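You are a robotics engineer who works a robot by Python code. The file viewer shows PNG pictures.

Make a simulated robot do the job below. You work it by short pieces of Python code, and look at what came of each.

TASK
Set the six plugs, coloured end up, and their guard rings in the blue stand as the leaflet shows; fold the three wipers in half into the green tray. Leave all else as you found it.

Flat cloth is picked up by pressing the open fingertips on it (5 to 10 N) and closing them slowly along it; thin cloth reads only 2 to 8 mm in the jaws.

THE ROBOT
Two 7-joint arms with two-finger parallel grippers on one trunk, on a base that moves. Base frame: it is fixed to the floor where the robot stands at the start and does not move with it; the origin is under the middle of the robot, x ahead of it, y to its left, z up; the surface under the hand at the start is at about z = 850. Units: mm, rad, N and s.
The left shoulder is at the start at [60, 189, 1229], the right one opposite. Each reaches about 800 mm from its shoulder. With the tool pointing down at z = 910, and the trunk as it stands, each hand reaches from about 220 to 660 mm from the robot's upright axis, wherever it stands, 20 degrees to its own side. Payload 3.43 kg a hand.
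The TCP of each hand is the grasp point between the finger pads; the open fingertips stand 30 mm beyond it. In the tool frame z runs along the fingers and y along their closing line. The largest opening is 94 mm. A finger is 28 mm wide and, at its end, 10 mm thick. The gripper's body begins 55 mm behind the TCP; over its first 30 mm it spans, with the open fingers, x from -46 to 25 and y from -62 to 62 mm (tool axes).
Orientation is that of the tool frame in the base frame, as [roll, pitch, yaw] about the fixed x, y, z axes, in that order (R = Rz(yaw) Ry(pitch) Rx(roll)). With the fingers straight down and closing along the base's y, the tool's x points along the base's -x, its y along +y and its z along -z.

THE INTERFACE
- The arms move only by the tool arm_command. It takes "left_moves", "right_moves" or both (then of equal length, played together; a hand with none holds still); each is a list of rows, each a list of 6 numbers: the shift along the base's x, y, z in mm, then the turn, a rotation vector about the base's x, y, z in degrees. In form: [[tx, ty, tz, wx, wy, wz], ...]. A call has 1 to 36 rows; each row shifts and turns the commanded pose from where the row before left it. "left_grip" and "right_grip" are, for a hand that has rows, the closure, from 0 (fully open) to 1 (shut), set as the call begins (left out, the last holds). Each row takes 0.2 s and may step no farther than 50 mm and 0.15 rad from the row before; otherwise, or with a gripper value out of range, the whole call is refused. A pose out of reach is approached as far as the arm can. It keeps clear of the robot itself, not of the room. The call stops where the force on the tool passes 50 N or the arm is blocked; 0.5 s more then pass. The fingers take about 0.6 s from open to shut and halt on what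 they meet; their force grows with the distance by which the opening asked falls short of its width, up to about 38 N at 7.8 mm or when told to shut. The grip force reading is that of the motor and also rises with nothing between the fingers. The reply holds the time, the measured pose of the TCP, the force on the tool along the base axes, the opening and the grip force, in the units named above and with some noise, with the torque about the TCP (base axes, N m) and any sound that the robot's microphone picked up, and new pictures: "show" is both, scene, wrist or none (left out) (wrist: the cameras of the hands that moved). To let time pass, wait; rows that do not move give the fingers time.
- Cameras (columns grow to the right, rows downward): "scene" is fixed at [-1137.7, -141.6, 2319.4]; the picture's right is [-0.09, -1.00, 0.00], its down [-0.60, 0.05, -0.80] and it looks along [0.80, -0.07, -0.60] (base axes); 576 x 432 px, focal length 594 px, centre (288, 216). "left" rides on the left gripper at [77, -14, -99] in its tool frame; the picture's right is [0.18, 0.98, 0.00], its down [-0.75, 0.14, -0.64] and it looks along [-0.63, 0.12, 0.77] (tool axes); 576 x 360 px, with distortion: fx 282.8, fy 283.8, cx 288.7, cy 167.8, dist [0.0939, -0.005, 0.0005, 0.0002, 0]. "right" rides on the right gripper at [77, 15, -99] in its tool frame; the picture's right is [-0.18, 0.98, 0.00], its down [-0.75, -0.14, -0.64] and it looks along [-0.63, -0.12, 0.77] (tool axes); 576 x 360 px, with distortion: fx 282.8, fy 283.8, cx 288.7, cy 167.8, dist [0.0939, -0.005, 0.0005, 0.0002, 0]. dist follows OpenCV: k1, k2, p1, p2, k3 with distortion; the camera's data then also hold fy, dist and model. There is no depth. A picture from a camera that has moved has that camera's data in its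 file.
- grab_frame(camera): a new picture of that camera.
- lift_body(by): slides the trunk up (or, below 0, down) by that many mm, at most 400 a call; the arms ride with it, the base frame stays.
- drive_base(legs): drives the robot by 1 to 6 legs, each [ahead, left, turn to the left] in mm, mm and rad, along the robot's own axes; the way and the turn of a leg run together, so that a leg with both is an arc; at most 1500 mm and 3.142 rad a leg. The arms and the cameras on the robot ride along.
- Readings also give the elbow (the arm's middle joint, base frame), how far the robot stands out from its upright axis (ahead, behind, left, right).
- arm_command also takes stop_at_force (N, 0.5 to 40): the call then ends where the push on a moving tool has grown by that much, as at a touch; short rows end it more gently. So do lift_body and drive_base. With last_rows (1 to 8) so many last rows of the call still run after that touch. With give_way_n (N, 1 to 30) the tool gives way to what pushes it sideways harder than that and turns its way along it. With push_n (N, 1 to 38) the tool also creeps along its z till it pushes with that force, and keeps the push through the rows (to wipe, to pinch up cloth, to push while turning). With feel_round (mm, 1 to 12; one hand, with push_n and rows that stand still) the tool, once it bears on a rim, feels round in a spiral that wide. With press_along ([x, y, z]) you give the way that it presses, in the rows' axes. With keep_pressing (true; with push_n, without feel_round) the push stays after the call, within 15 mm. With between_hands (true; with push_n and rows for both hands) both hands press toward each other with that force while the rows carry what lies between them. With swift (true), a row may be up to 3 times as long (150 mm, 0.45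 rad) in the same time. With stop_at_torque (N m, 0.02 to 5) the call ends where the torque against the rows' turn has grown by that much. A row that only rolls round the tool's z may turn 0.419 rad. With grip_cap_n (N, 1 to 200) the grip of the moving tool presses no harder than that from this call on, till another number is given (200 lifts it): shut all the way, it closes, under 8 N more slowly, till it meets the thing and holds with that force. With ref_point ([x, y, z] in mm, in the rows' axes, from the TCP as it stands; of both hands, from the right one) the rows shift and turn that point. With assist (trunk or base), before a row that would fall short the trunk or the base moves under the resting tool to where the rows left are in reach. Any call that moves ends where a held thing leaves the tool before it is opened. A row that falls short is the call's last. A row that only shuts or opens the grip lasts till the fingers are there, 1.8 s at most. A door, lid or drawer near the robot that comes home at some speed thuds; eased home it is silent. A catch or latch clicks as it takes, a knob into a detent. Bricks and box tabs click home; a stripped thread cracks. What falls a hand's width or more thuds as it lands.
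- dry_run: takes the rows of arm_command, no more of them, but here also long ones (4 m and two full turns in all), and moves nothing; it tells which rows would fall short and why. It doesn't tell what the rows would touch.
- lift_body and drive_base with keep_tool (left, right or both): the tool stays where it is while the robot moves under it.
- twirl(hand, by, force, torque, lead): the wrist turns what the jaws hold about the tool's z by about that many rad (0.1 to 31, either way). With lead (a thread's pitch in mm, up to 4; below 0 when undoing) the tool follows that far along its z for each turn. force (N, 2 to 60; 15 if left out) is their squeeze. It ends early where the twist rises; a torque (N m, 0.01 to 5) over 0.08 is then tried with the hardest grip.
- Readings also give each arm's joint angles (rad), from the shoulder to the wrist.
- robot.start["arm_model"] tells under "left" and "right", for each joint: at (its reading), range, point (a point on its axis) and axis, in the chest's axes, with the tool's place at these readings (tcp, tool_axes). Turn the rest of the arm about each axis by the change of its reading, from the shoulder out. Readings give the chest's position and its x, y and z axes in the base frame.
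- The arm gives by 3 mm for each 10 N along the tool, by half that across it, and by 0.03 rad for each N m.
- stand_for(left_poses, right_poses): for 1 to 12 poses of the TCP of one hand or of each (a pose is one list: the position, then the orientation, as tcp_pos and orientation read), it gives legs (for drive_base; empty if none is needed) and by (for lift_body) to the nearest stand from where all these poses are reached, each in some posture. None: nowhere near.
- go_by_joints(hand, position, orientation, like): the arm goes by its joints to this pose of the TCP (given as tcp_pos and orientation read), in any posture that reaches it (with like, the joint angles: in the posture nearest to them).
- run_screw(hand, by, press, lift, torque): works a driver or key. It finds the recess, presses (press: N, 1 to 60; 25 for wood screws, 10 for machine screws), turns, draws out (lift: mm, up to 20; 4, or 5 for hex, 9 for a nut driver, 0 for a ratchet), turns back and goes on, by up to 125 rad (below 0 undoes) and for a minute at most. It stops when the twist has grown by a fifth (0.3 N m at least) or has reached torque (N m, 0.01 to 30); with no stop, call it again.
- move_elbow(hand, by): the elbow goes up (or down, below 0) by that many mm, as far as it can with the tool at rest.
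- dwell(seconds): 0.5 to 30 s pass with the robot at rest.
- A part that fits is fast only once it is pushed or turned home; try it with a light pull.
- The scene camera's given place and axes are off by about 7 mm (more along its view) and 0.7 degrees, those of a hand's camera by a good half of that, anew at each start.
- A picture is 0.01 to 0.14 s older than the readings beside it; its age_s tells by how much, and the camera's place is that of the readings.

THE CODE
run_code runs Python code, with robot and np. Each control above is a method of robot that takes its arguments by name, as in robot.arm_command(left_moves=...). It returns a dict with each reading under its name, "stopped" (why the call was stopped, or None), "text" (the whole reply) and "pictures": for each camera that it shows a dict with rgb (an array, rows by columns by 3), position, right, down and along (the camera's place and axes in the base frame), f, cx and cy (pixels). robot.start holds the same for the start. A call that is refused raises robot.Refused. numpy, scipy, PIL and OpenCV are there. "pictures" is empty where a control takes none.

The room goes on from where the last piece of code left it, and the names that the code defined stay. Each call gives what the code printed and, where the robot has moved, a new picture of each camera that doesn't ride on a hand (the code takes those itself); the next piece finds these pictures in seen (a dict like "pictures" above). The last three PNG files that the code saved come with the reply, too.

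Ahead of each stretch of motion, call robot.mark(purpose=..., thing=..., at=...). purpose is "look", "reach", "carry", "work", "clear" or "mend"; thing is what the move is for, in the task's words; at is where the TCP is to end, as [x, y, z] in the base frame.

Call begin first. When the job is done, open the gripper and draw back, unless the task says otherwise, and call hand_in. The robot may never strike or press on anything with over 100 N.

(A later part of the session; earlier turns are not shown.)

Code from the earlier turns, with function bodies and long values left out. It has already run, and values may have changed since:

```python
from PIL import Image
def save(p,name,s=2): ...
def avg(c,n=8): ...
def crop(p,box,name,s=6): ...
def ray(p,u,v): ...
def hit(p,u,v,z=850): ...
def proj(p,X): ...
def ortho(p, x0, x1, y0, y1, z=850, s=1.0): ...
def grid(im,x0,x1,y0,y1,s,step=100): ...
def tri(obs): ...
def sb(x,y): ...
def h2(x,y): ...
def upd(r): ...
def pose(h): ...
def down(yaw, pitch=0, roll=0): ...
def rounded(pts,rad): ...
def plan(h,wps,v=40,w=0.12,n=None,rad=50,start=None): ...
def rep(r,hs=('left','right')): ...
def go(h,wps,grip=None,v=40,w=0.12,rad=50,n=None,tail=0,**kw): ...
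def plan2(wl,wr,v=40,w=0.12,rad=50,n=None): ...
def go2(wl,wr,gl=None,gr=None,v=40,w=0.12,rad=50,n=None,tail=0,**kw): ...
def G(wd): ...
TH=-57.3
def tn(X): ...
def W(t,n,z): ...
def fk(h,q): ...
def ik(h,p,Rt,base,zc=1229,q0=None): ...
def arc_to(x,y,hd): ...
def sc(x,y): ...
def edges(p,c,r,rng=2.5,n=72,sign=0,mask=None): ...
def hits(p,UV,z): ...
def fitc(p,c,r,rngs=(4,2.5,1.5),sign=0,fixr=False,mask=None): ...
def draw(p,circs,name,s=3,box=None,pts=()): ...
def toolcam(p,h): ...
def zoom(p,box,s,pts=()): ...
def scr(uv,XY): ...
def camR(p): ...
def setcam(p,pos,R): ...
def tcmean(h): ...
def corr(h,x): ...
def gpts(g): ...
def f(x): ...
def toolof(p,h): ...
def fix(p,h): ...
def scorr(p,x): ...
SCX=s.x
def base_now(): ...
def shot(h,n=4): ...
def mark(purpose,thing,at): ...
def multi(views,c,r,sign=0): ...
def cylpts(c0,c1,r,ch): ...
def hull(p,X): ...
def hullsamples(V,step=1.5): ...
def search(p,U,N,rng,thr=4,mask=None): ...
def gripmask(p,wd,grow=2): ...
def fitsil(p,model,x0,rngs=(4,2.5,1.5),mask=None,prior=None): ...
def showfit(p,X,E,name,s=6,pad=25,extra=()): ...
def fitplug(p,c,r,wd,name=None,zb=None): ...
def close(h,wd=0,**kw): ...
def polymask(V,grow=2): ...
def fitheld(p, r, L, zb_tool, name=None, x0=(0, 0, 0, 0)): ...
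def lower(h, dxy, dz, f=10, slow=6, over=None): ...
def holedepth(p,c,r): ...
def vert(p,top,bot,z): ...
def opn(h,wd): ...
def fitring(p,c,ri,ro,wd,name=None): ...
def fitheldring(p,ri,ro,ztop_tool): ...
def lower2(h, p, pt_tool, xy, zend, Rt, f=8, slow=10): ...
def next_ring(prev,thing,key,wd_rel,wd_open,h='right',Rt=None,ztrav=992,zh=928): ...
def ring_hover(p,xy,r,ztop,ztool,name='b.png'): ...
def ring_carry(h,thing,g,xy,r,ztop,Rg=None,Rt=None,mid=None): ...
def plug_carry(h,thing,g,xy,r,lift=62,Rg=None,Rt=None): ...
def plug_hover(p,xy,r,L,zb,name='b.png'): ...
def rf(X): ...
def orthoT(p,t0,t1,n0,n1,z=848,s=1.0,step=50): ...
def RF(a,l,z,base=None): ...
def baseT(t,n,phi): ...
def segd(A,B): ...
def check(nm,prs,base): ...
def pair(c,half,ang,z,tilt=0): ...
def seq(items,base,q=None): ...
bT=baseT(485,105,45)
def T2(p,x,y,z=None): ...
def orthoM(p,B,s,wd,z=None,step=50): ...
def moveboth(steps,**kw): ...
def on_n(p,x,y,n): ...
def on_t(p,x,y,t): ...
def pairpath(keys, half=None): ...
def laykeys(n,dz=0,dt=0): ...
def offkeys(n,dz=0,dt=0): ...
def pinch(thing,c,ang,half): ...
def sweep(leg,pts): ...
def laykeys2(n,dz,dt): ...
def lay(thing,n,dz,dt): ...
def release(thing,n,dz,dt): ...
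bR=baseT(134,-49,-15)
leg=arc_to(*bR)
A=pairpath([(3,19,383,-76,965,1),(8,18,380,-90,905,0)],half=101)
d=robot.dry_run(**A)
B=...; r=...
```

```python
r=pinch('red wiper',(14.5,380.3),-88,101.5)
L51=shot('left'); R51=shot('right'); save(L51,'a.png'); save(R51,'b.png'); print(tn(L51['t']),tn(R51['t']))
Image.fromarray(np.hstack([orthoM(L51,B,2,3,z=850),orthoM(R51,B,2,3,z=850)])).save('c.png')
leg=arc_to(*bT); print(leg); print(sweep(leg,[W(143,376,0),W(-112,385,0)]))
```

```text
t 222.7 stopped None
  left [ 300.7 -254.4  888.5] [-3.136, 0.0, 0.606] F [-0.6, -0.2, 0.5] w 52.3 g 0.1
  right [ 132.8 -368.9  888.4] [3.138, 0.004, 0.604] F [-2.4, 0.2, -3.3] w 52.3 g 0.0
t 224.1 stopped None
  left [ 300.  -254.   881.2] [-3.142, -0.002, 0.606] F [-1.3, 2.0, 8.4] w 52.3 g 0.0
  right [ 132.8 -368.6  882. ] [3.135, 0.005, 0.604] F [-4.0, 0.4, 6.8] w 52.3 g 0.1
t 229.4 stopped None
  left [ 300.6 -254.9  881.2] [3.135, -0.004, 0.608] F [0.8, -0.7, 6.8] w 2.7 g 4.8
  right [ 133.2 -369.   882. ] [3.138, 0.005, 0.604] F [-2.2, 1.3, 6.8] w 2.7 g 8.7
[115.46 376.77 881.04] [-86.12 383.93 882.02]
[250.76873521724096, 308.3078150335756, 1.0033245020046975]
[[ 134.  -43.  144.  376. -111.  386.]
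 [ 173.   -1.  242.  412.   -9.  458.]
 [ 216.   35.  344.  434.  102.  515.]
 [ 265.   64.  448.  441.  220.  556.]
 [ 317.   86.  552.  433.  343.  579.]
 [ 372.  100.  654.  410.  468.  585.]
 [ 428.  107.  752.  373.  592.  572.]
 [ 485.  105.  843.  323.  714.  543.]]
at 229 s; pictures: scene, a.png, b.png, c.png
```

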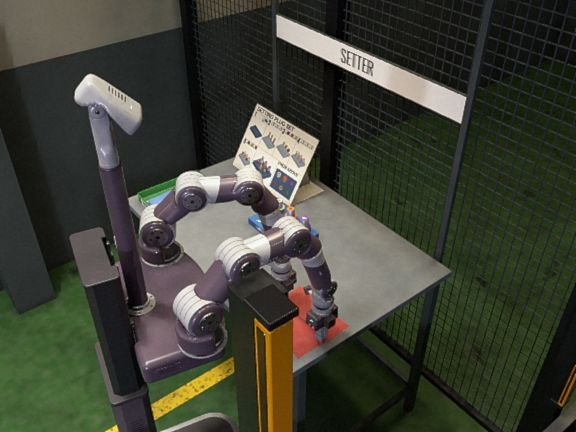

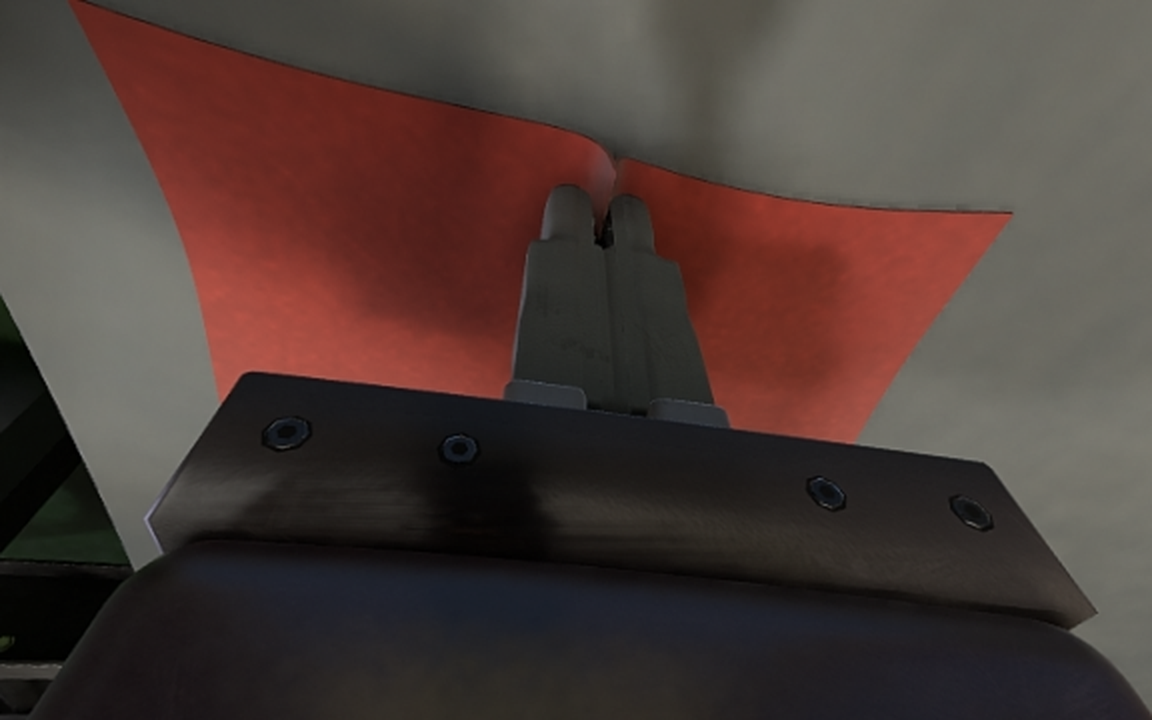

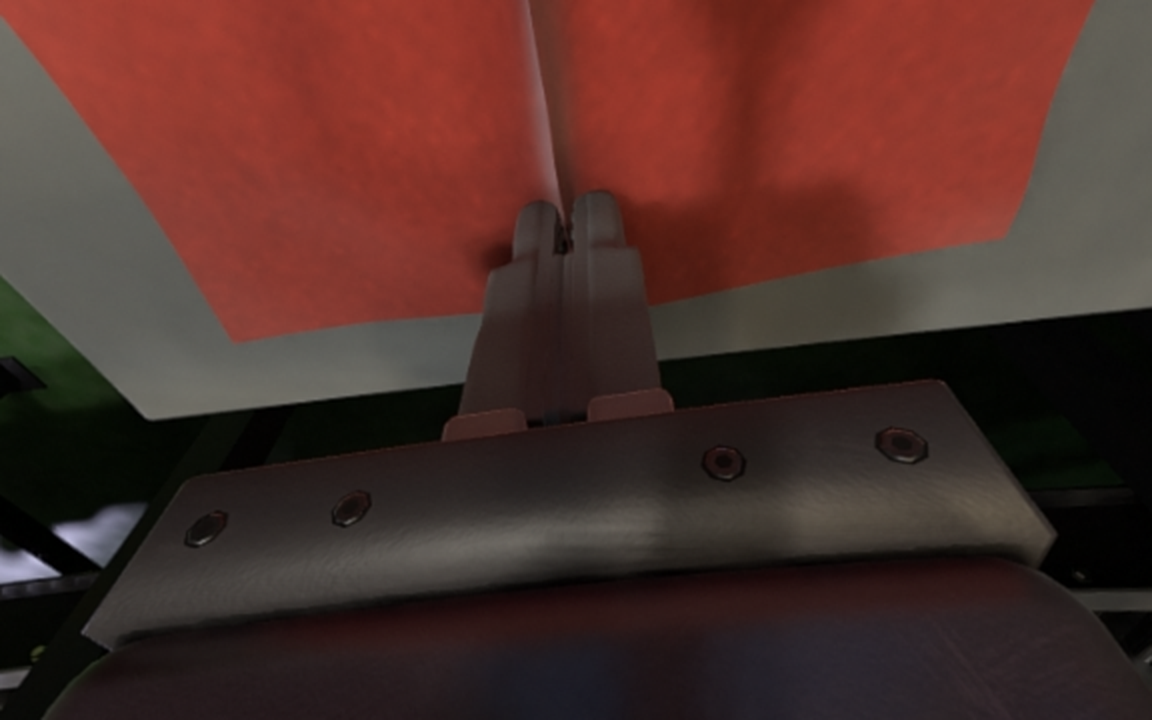

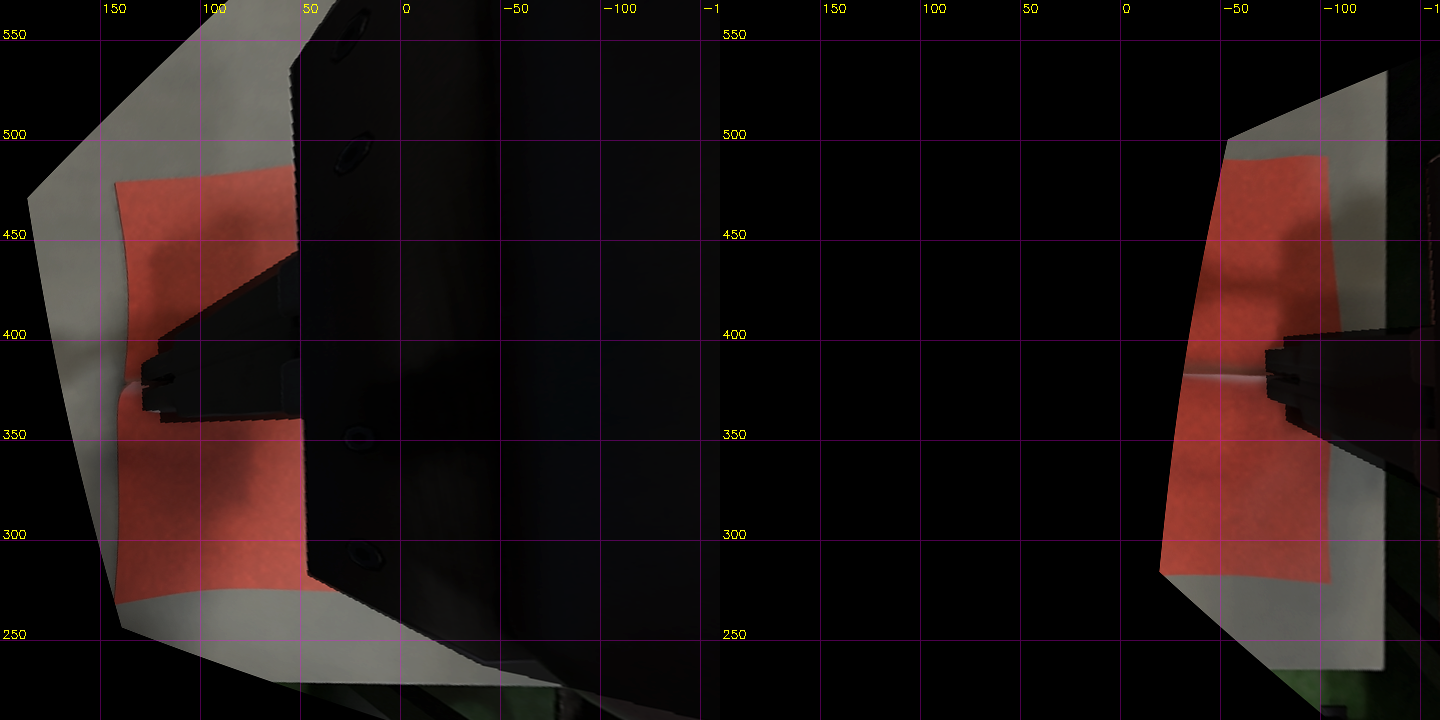

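```python
prof=np.array([4,8,13,18,22,24,24,24,22,19,15,10,5.]); print(prof.sum())
rows=[[0.,0.,float(d),0.,0.,0.] for d in prof]
d=robot.dry_run(left_moves=rows,right_moves=rows); print(d['text'])
if 'every row' in d['text']:
    mark('work','red wiper',R51['t']+[0,0,prof.sum()])
    r=moveboth(rows,grip_cap_n=30)
    L52=shot('left',1); save(L52,'a.png')
    if min(r['left_gripper_width'],r['right_gripper_width'])>1.5 and min(r['left_tcp_pos'][2],r['right_tcp_pos'][2])>1082:
        leg=arc_to(*bT)
        mark('carry','red wiper',W(830,522,900))
        r=upd(robot.drive_base(legs=[leg])); rep(r); print(r['robot x, y, heading'],bT)
        L53=shot('left',1); R53=shot('right',1); save(L53,'b.png'); print(tn(L53['t']),tn(R53['t']))
        Bq=(680,1030,200,620)
        Image.fromarray(np.hstack([orthoM(R53,Bq,1.6,3,z=885),orthoM(L53,Bq,1.6,3,z=885)])).save('c.png')
```

```text
208.0
every row is in reach
t 232.3 stopped None
  left [ 300.8 -255.  1087. ] [-3.142, 0.005, 0.607] F [-1.1, -0.9, 0.0] w 2.3 g 37.9
  right [ 132.8 -369.5 1085.9] [-3.141, 0.0, 0.602] F [-1.8, 0.3, -3.2] w 2.3 g 37.8
t 236.1 stopped None
  left [ 877.2  175.  1086.3] [3.142, 0.002, 1.642] F [0.1, -1.1, -0.1] w 2.3 g 38.4
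  right [ 890.1  -27.9 1085.9] [-3.141, 0.0, 1.637] F [-1.2, -1.5, -3.4] w 2.3 g 37.9
[456.0, 176.1, -0.179] (np.float64(464.85796289362725), np.float64(173.65792332740563), np.float64(-0.21467549799530247))
[ 832.35  326.3  1086.46] [ 733.93  504.56 1086.15]
at 236 s; pictures: scene, a.png, b.png, c.png
```

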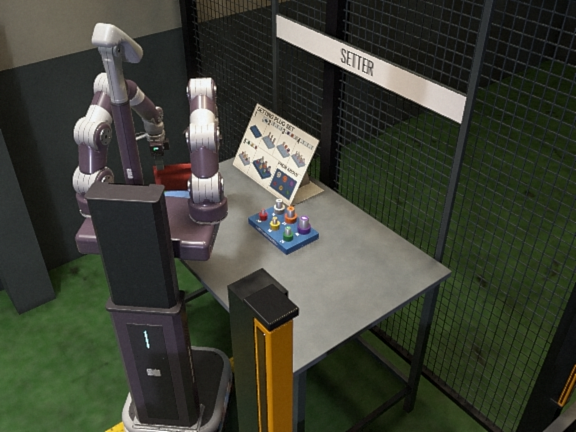

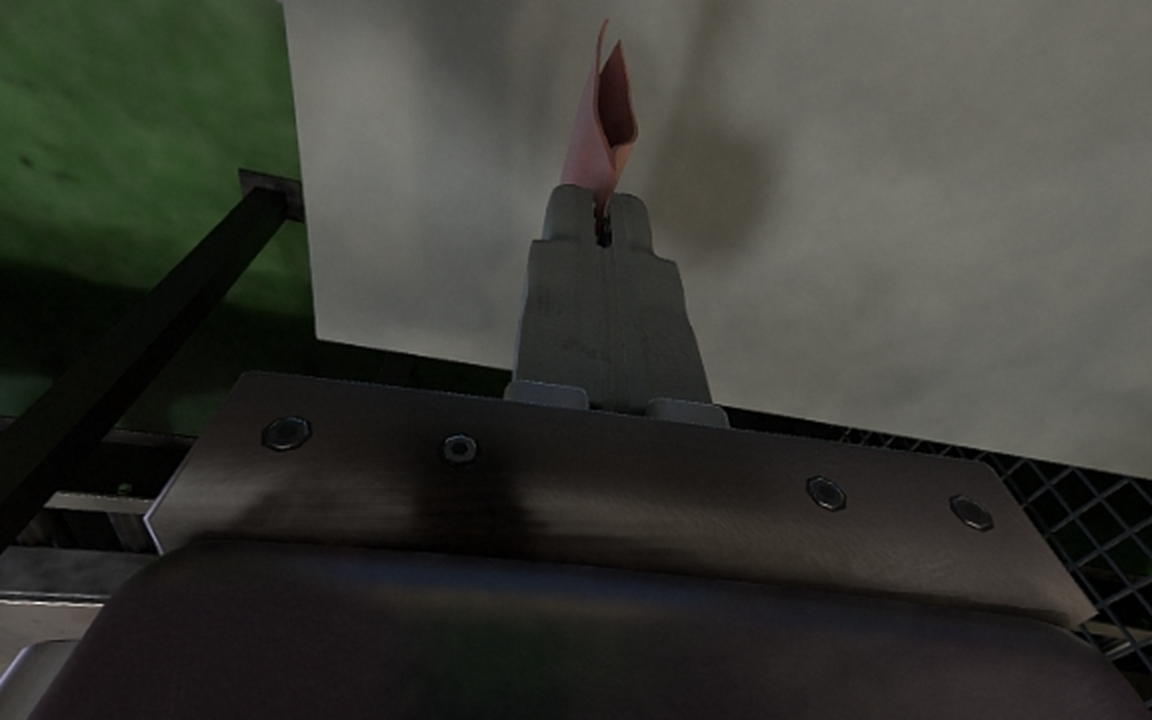

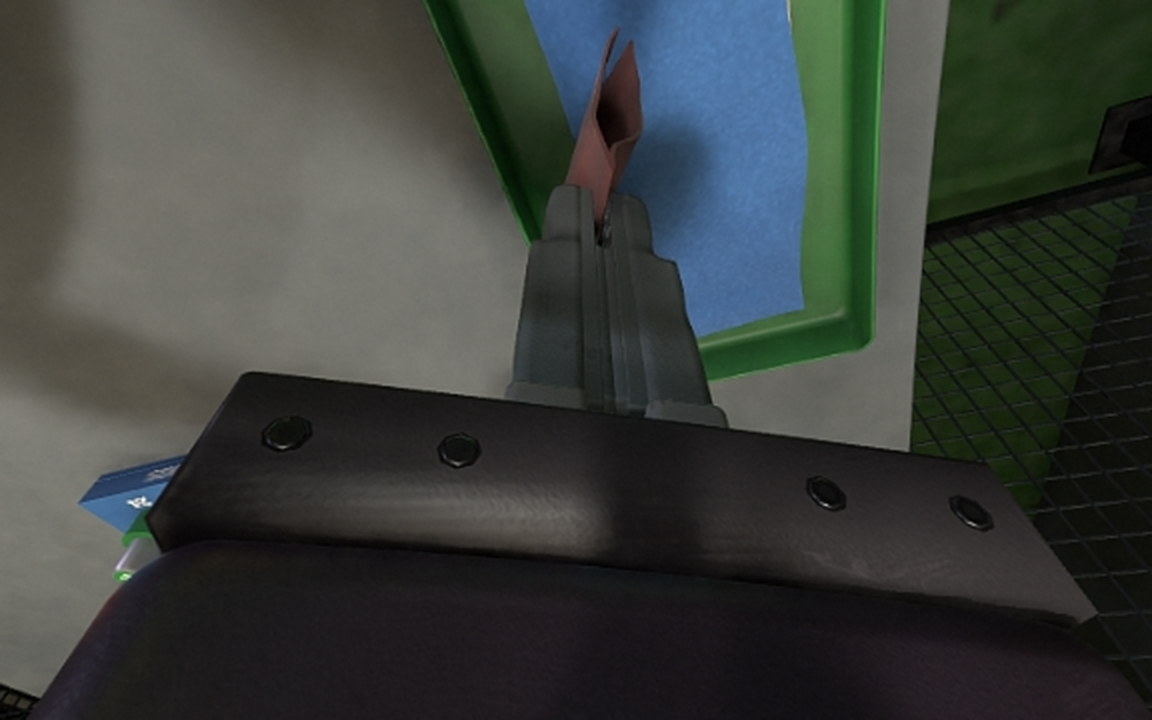

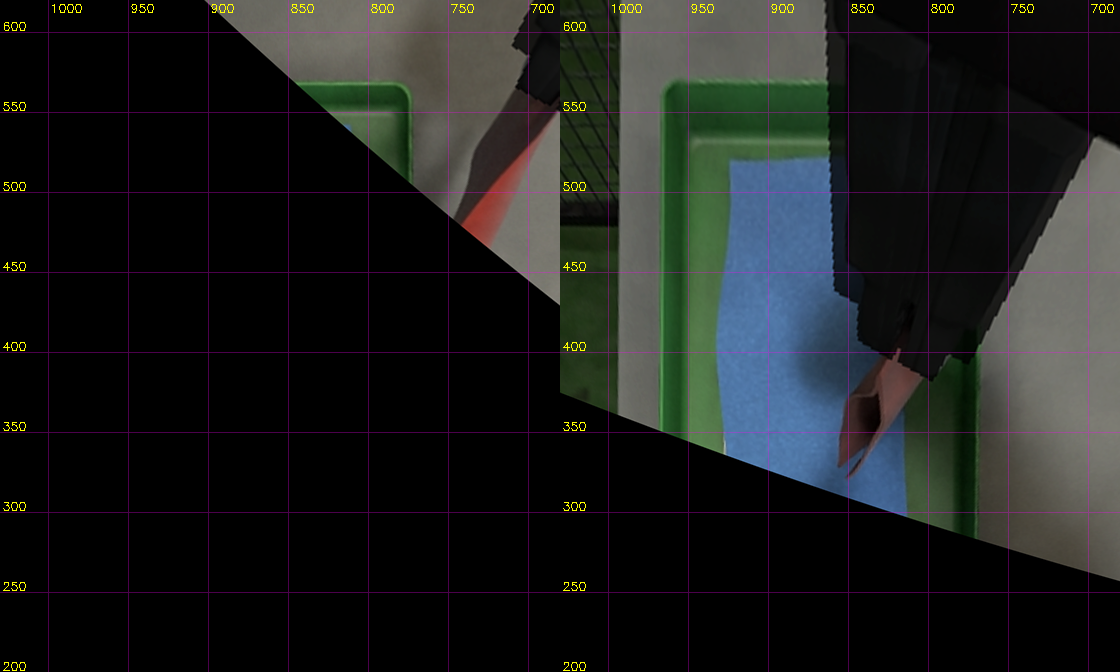

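```python
L54,R54=lay('red wiper',421.5,9,-3)
```

```text
24.39780352554561 4.071402952242157
every row is in reach
t 243.6 stopped None
  left [855.4 169.2 902.1] [2.533, 0.003, 2.143] F [0.0, -0.8, 0.1] w 2.3 g 38.5
  right [964.8  -2.4 901.7] [2.531, -0.004, 2.145] F [-0.7, -1.2, -2.8] w 2.3 g 37.5
[-0.684, 0.386, 1.283, 1.211, -1.335, 0.623, 1.122] [-0.068, 0.506, 1.361, 0.738, 1.471, 0.375, -0.483] [457.8, 173.2, 1226.0]
[828.9  319.9  877.59]
[827.82 523.55 876.9 ]
at 244 s; pictures: scene, a.png, b.png
```

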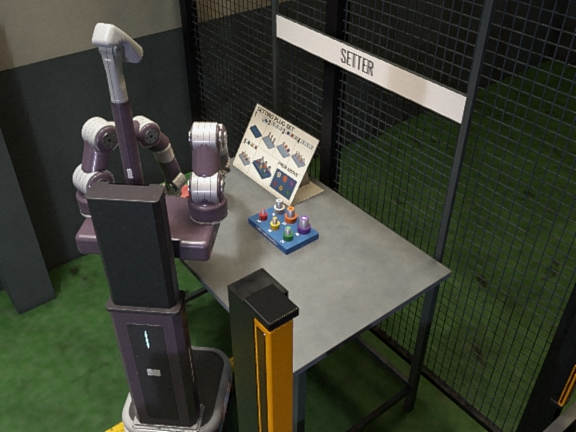

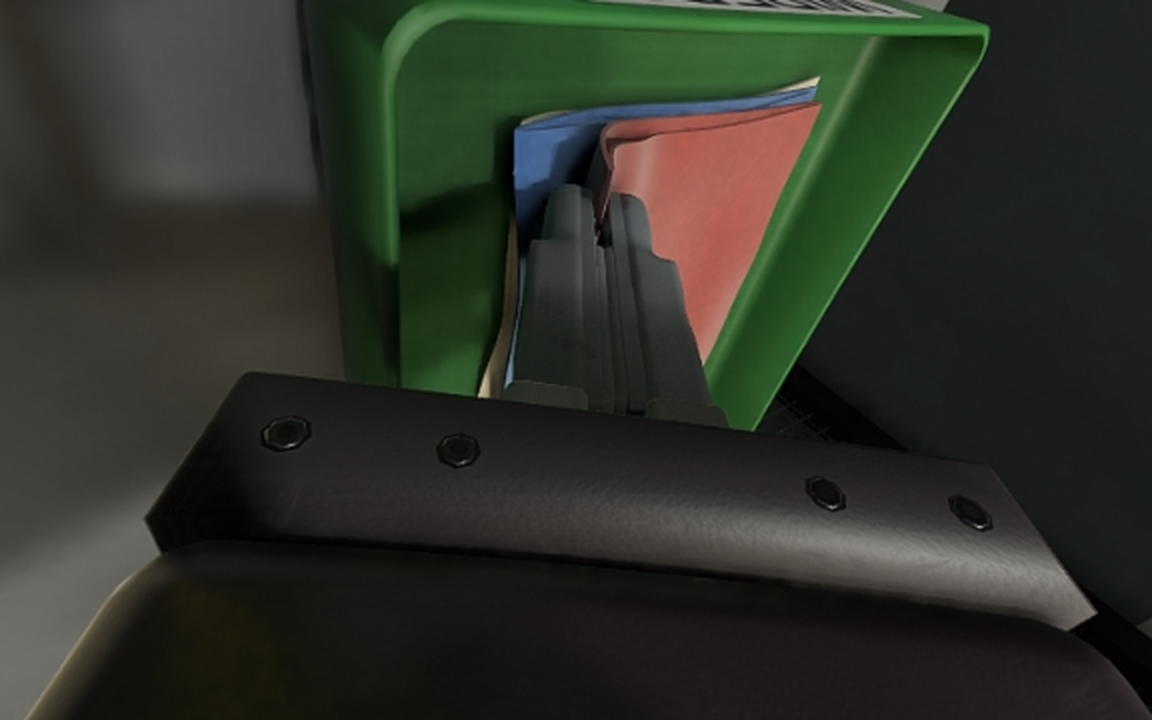

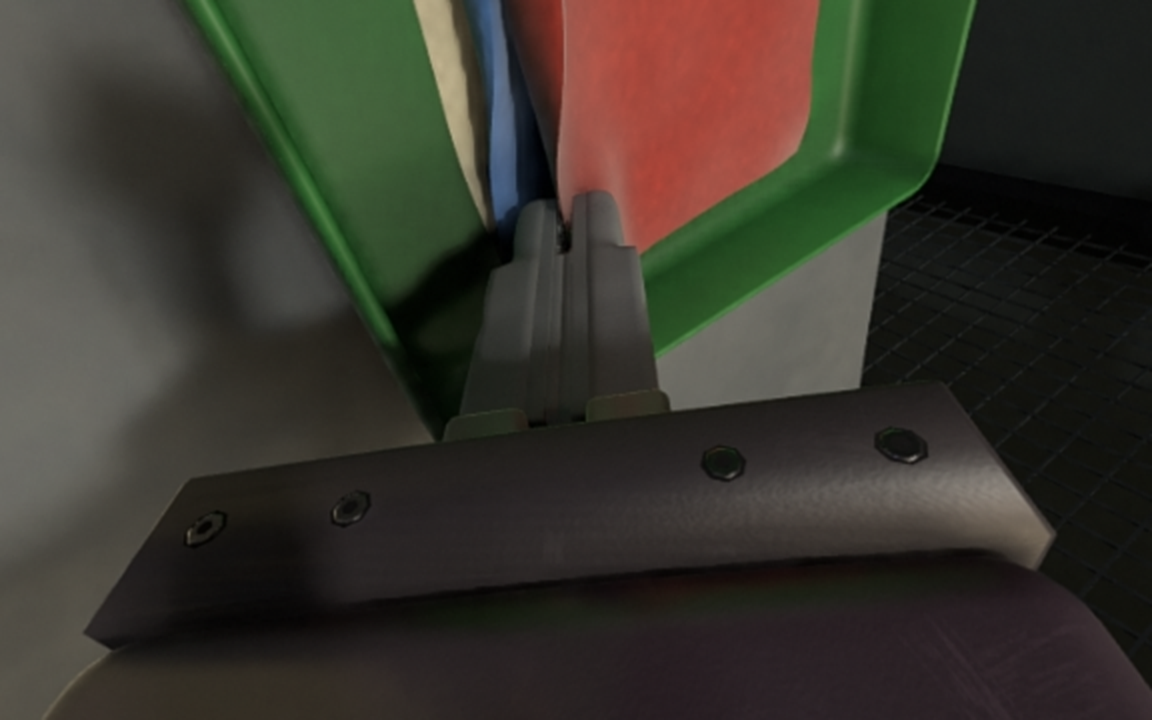

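```python
L55,R55=release('red wiper',421.5,10.5,-3)
```

```text
every row is in reach
t 247.1 stopped None
  left [ 844.2  162.3 1014.9] [3.068, 0.0, 2.138] F [-0.1, -0.3, 0.2] w 17.2 g 0.1
  right [ 953.6   -8.6 1014.8] [3.07, 0.005, 2.145] F [-0.8, -1.3, -2.1] w 17.2 g 0.1
at 247 s; pictures: scene, a.png, b.png, c.png
```

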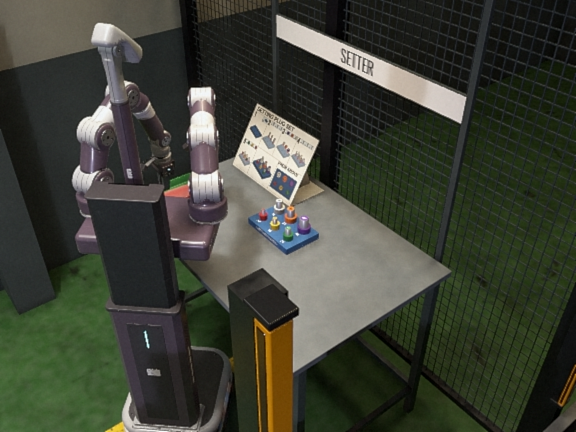

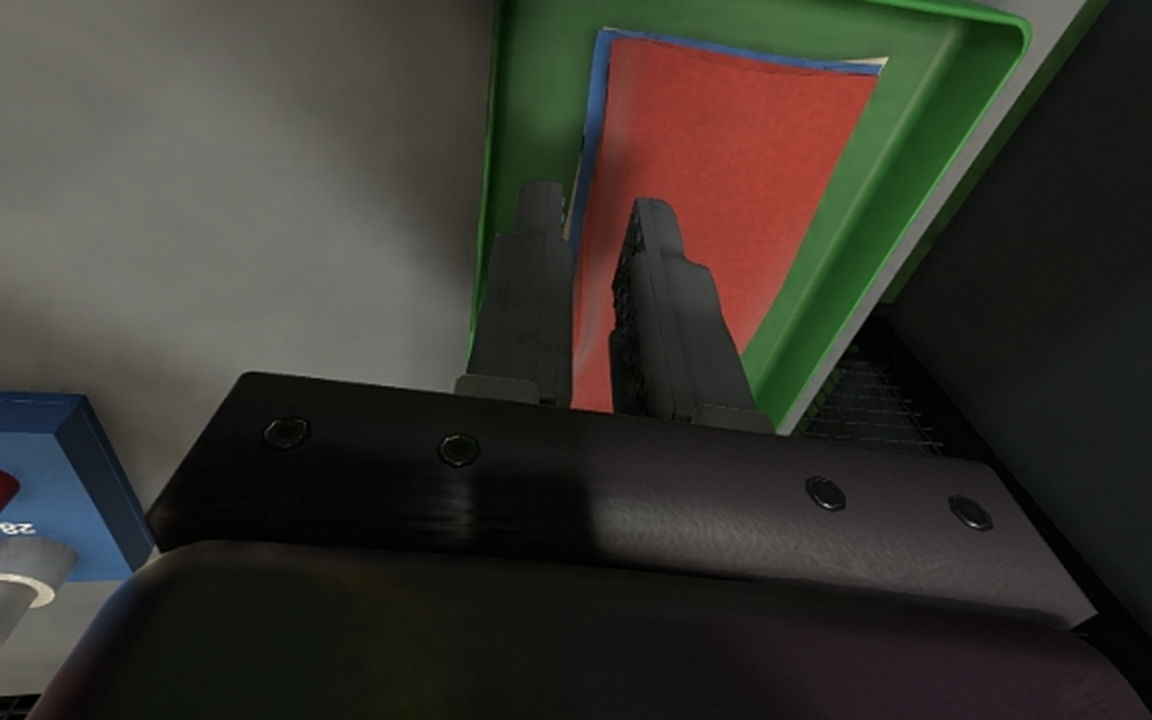

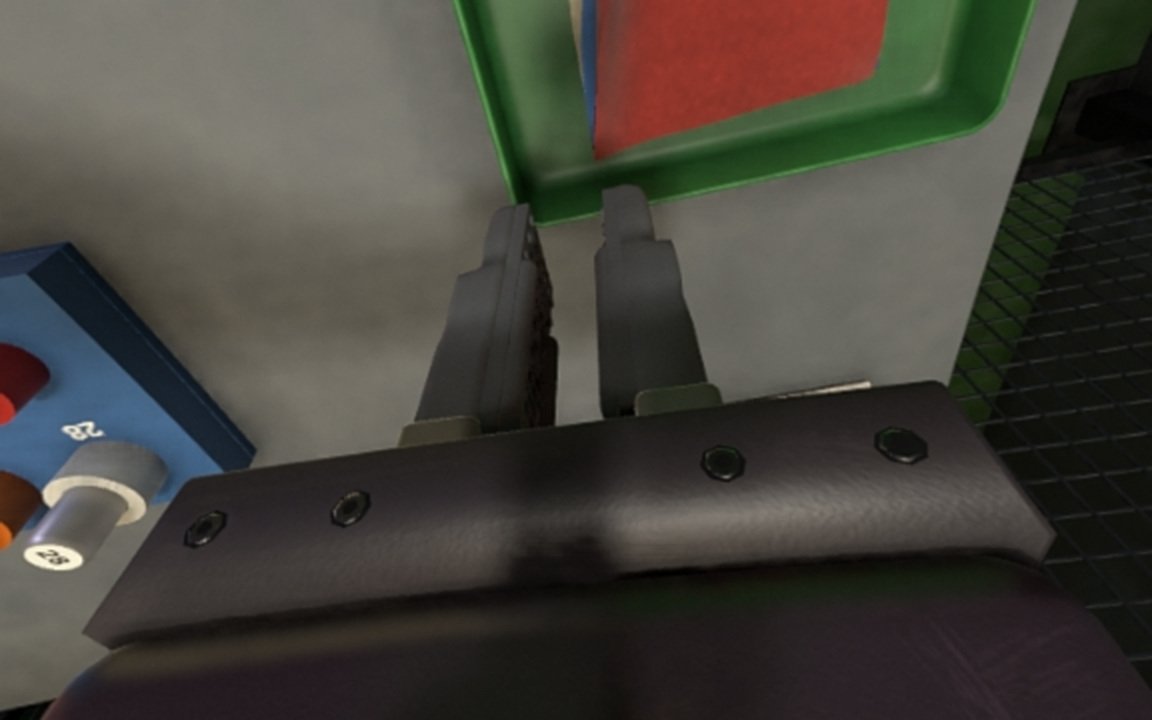

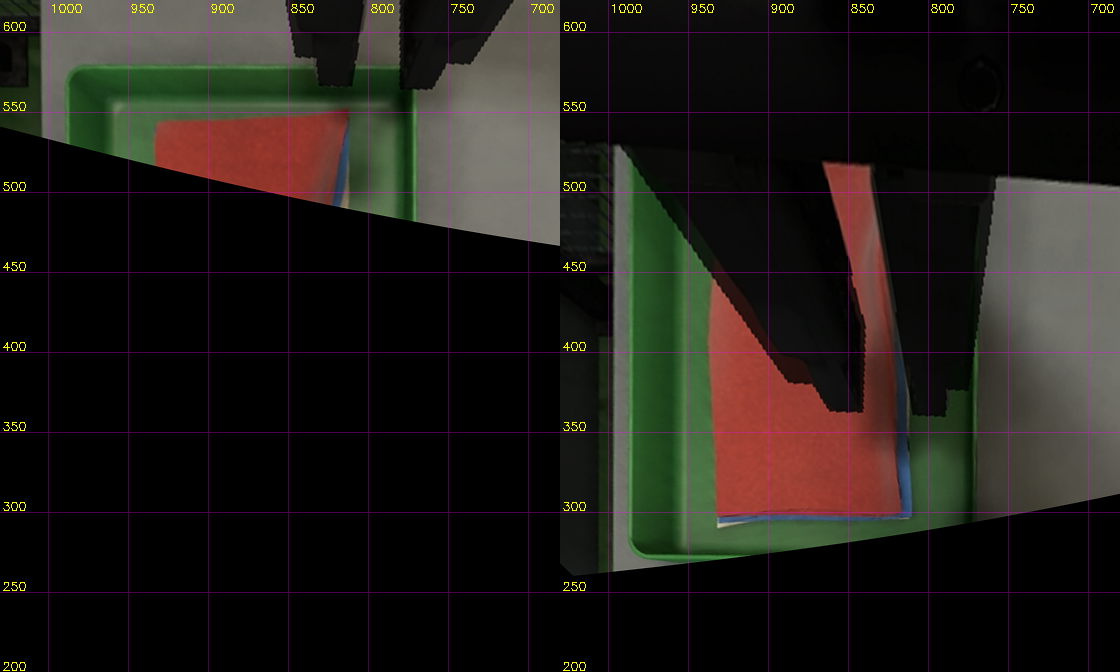

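```python
wl=[(W(790,225,1030),down(TH+25))]; wr=[(W(700,435,1030),down(TH+70))]
a,b=plan2(wl,wr,v=30); d=robot.dry_run(left_moves=a,right_moves=b); print(d['text'])
if 'every row' in d['text']:
    mark('clear','wipers',wr[0][0])
    r=go2(wl,wr,gl=0,gr=0,v=30,grip_cap_n=200)
    L56=shot('left',6); R56=shot('right',6); save(L56,'a.png'); save(R56,'b.png')
    S7=scorr(avg('scene',10),SCX); crop(S7,(160,95,345,265),'c.png',6)
```

```text
every row is in reach
t 249.8 stopped None
  left [ 785.8  236.6 1030.4] [3.14, 0.0, 2.578] F [0.2, -0.4, 0.2] w 94.0 g 0.0
  right [ 824.1   11.9 1030.7] [-3.138, 0.003, -2.925] F [0.6, 0.4, 1.6] w 94.0 g 0.0
at 250 s; pictures: scene, a.png, b.png, c.png
```

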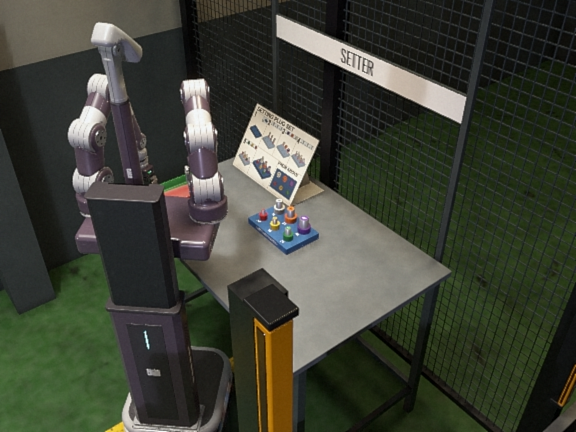

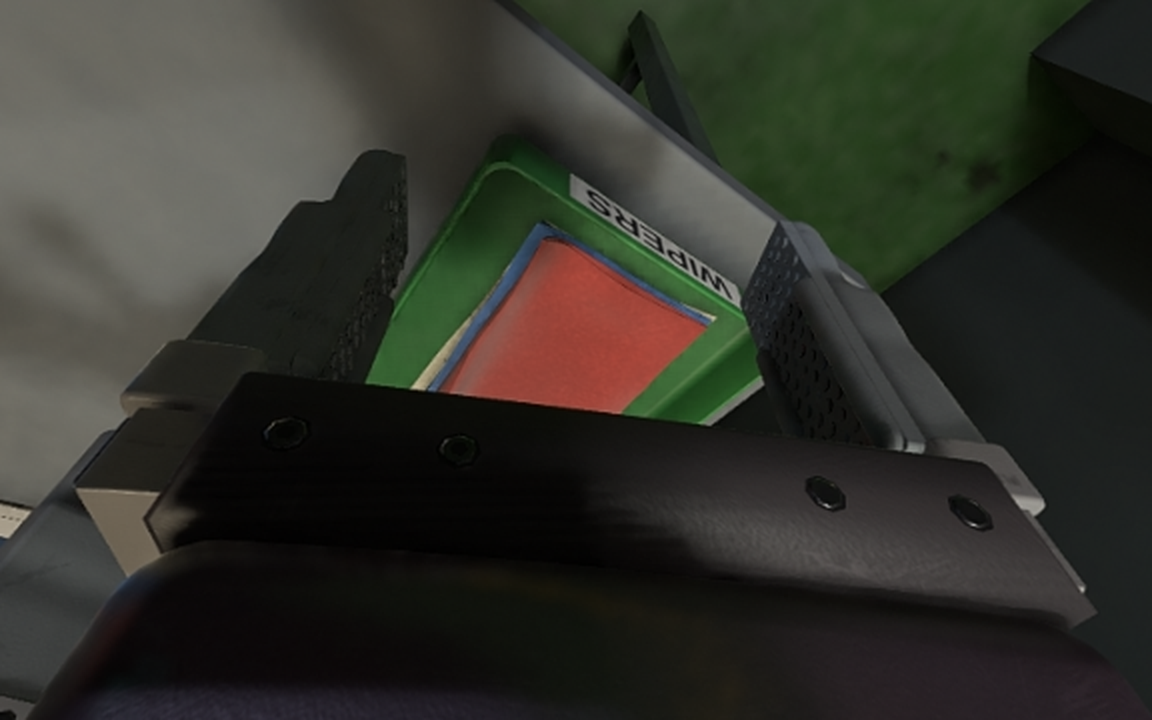

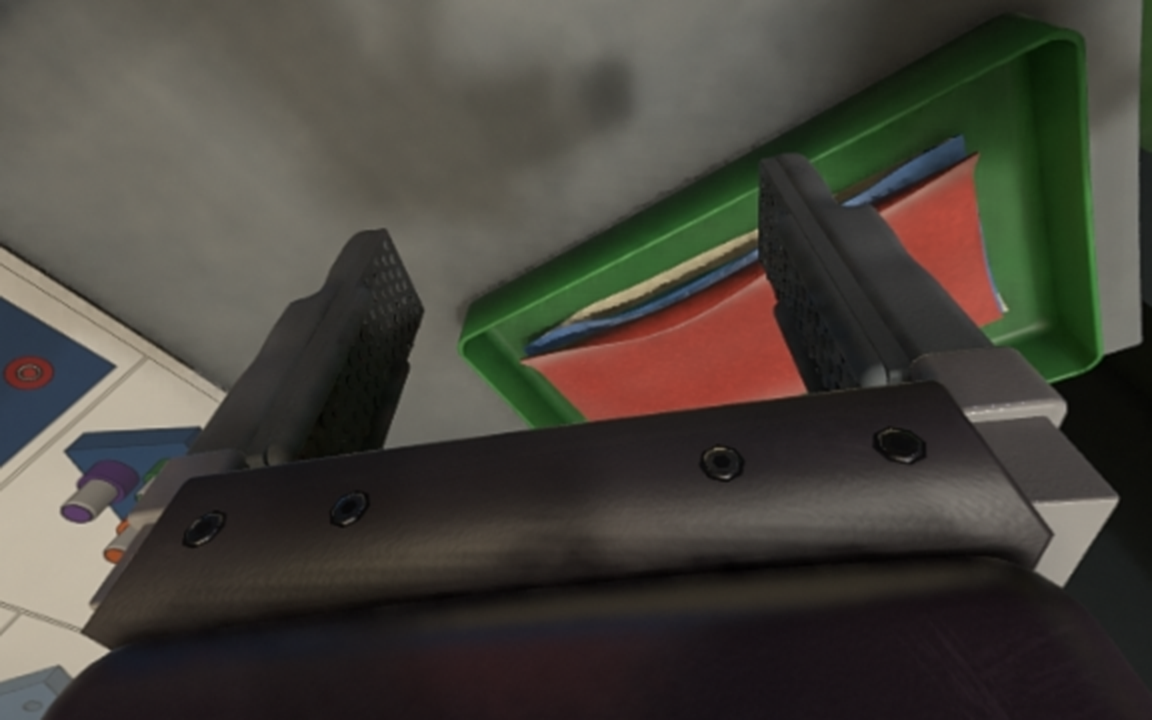

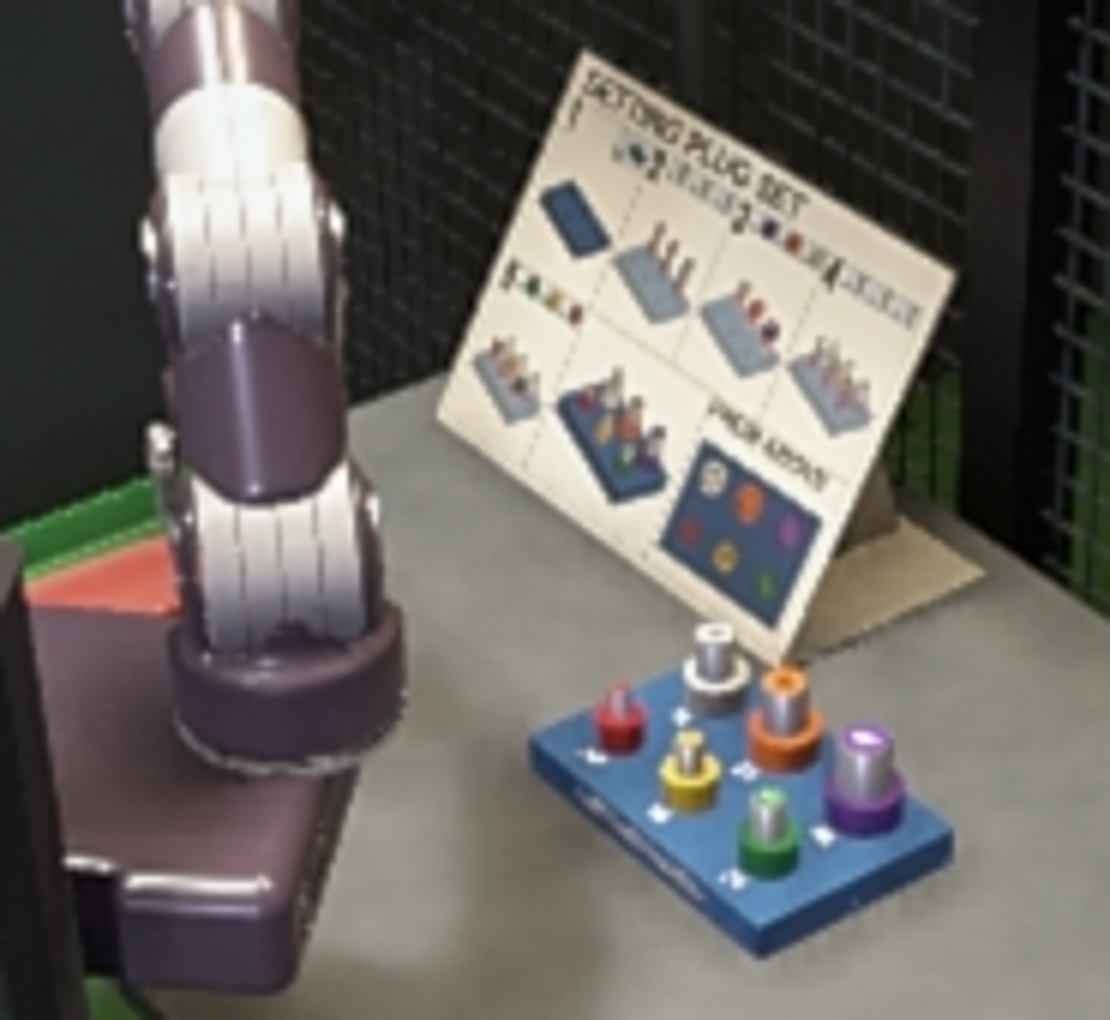

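```python
Image.fromarray(zoom(R56,(225,40,545,225),4)).save('a.png')
Image.fromarray(np.hstack([zoom(L55,(265,5,345,210),5),zoom(L56,(195,95,370,210),5)[:575].repeat(1,0) if False else np.pad(zoom(L56,(195,95,370,210),5),((0,450),(0,0),(0,0)))])).save('b.png')
def tri2(*o):
    X,e=tri([(p,*h2(x,y)) for p,x,y in o]); return tn(X),np.round(e,1).tolist()
print('red near fold corner',tri2((R56,978,154),(L55,612,40),(L56,544,239)))
print('red far fold corner',tri2((R56,523,361),(R55,597,159)))
print('red near free corner',tri2((R56,1003,316),(L55,878,76),(L56,708,326)))
print('blue near fold corner',tri2((R56,962,137),(L55,600,29),(L56,539,222)))
for z in(865,872,880,888,896):
    print(z,'R56',[T2(R56,*q,z)[:2].round().tolist() for q in[(640,342),(700,315),(764,273),(878,210)]],'R55',[T2(R55,*q,z)[:2].round().tolist() for q in[(597,80),(597,2)]],'L55',[T2(L55,*q,z)[:2].round().tolist() for q in[(598,160),(580,260)]],'L56',[T2(L56,*q,z)[:2].round().tolist() for q in[(490,318),(441,390)]])
```

```text
red near fold corner (array([815.99, 297.89, 874.5 ]), [[0.5, -1.9], [1.4, 0.6], [-0.3, 0.7]])
red far fold corner (array([813.02, 544.6 , 877.93]), [[-0.9, 0.5], [0.1, -1.6]])
red near free corner (array([932.5 , 296.46, 865.04]), [[-0.3, -1.0], [2.0, -0.9], [-0.8, 0.7]])
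blue near fold corner (array([812.47, 297.77, 861.5 ]), [[0.5, -2.3], [1.2, 0.5], [0.0, 1.1]])
865 R56 [[846.0, 480.0], [846.0, 440.0], [837.0, 399.0], [830.0, 338.0]] R55 [[818.0, 519.0], [823.0, 492.0]] L55 [[821.0, 348.0], [822.0, 402.0]] L56 [[822.0, 366.0], [825.0, 437.0]]
872 R56 [[841.0, 478.0], [840.0, 439.0], [832.0, 399.0], [825.0, 340.0]] R55 [[818.0, 517.0], [822.0, 491.0]] L55 [[819.0, 345.0], [821.0, 398.0]] L56 [[819.0, 360.0], [823.0, 430.0]]
880 R56 [[834.0, 475.0], [834.0, 438.0], [825.0, 398.0], [819.0, 342.0]] R55 [[818.0, 515.0], [822.0, 490.0]] L55 [[818.0, 342.0], [819.0, 393.0]] L56 [[817.0, 354.0], [821.0, 422.0]]
888 R56 [[828.0, 473.0], [828.0, 436.0], [819.0, 398.0], [813.0, 343.0]] R55 [[817.0, 512.0], [821.0, 488.0]] L55 [[816.0, 339.0], [818.0, 388.0]] L56 [[815.0, 348.0], [818.0, 414.0]]
896 R56 [[821.0, 470.0], [821.0, 435.0], [813.0, 398.0], [807.0, 345.0]] R55 [[817.0, 510.0], [821.0, 487.0]] L55 [[815.0, 335.0], [816.0, 383.0]] L56 [[812.0, 342.0], [816.0, 406.0]]
at 250 s; pictures: a.png, b.png
```

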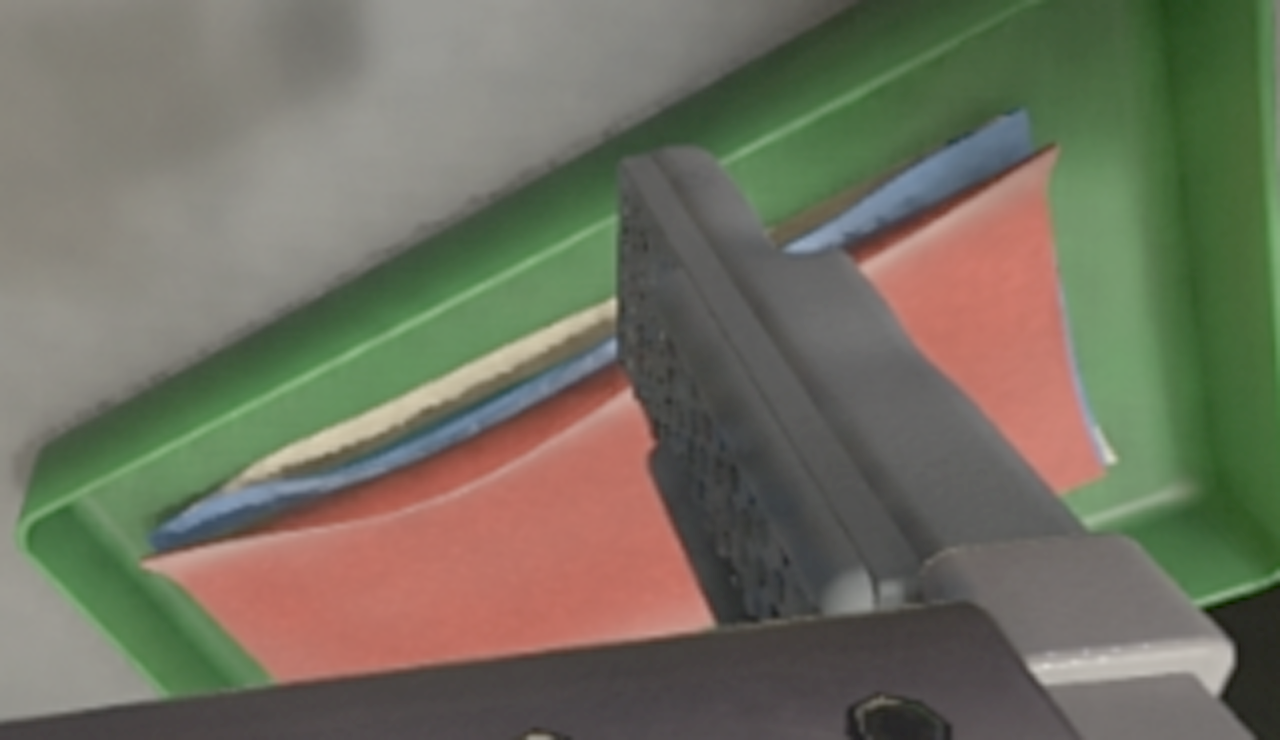

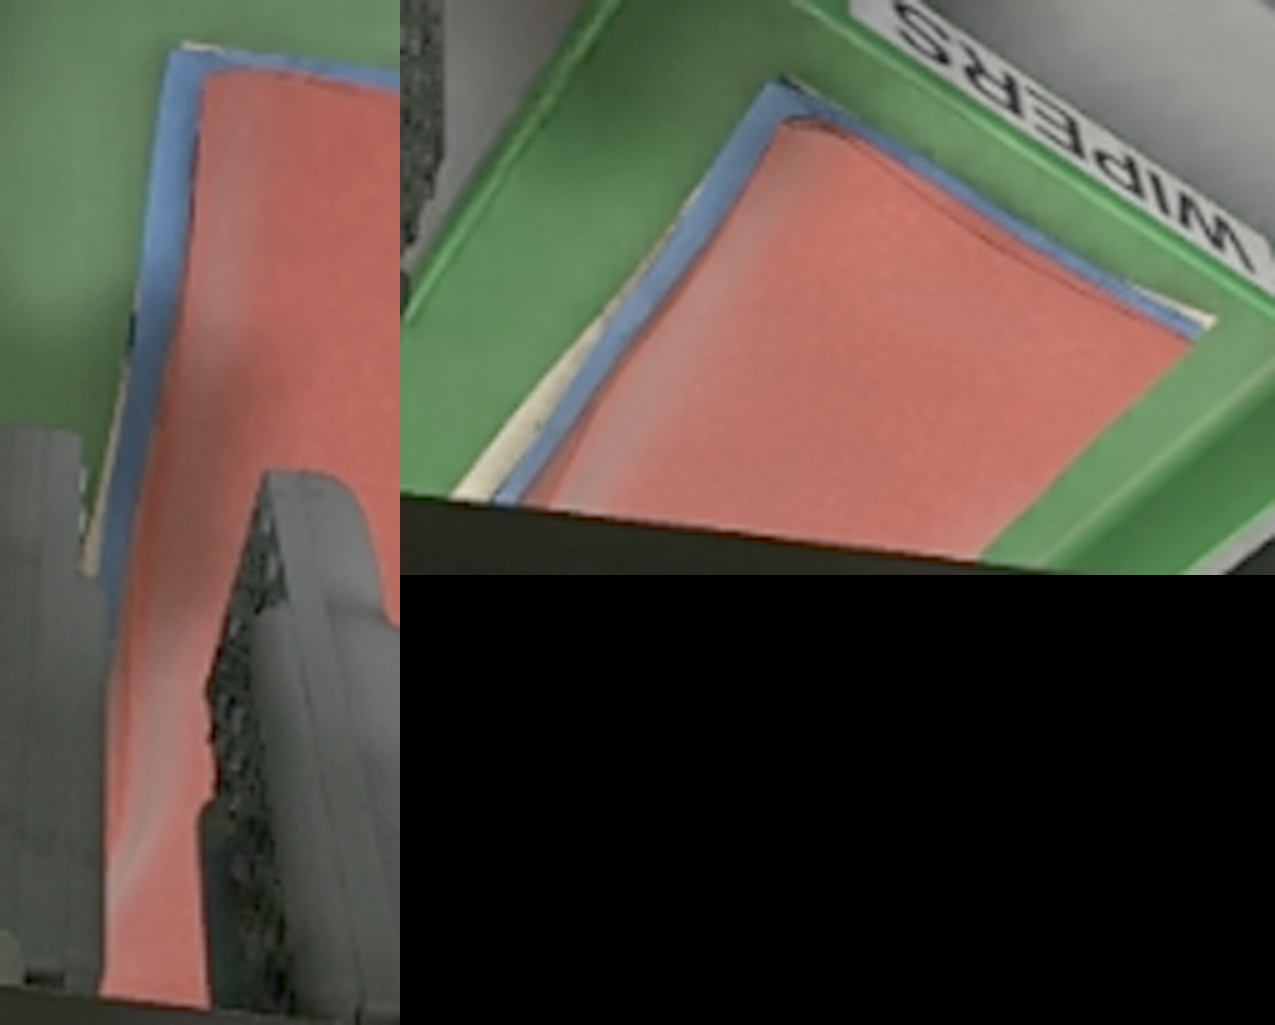

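```python
RS=down(TH+90)
w1=[(W(835,437,965),RS),(W(852,437,928),RS)]
rows1=plan('right',w1,v=34,rad=35)
rows2=[list(W(-4.6,0,-4.3))+[0,0,0]]*6+[list(W(-0.6,0,-2.2))+[0,0,0]]*4
rows2=[[float(x) for x in q] for q in rows2]
d=robot.dry_run(right_moves=rows1+rows2); print(d['text'])
if 'every row' in d['text']:
    mark('work','red wiper',W(822,437,894))
    r=upd(robot.arm_command(right_moves=rows1)); rep(r,('right',))
    r=upd(robot.arm_command(right_moves=rows2,stop_at_force=4)); rep(r,('right',))
    R57=shot('right'); L57=shot('left'); save(R57,'a.png'); save(L57,'b.png'); print(tn(R57['t']))
```

```text
every row is in reach
t 251.8 stopped None
  right [953.4  94.1 927.7] [3.141, -0.004, -2.573] F [1.1, 1.1, 2.7] w 94.0 g 0.1
t 254.5 stopped None
  right [928.1  77.4 893. ] [3.14, -0.002, -2.573] F [-0.2, -0.1, 0.1] w 94.0 g 0.2
[821.84 436.76 893.09]
at 255 s; pictures: scene, a.png, b.png
```

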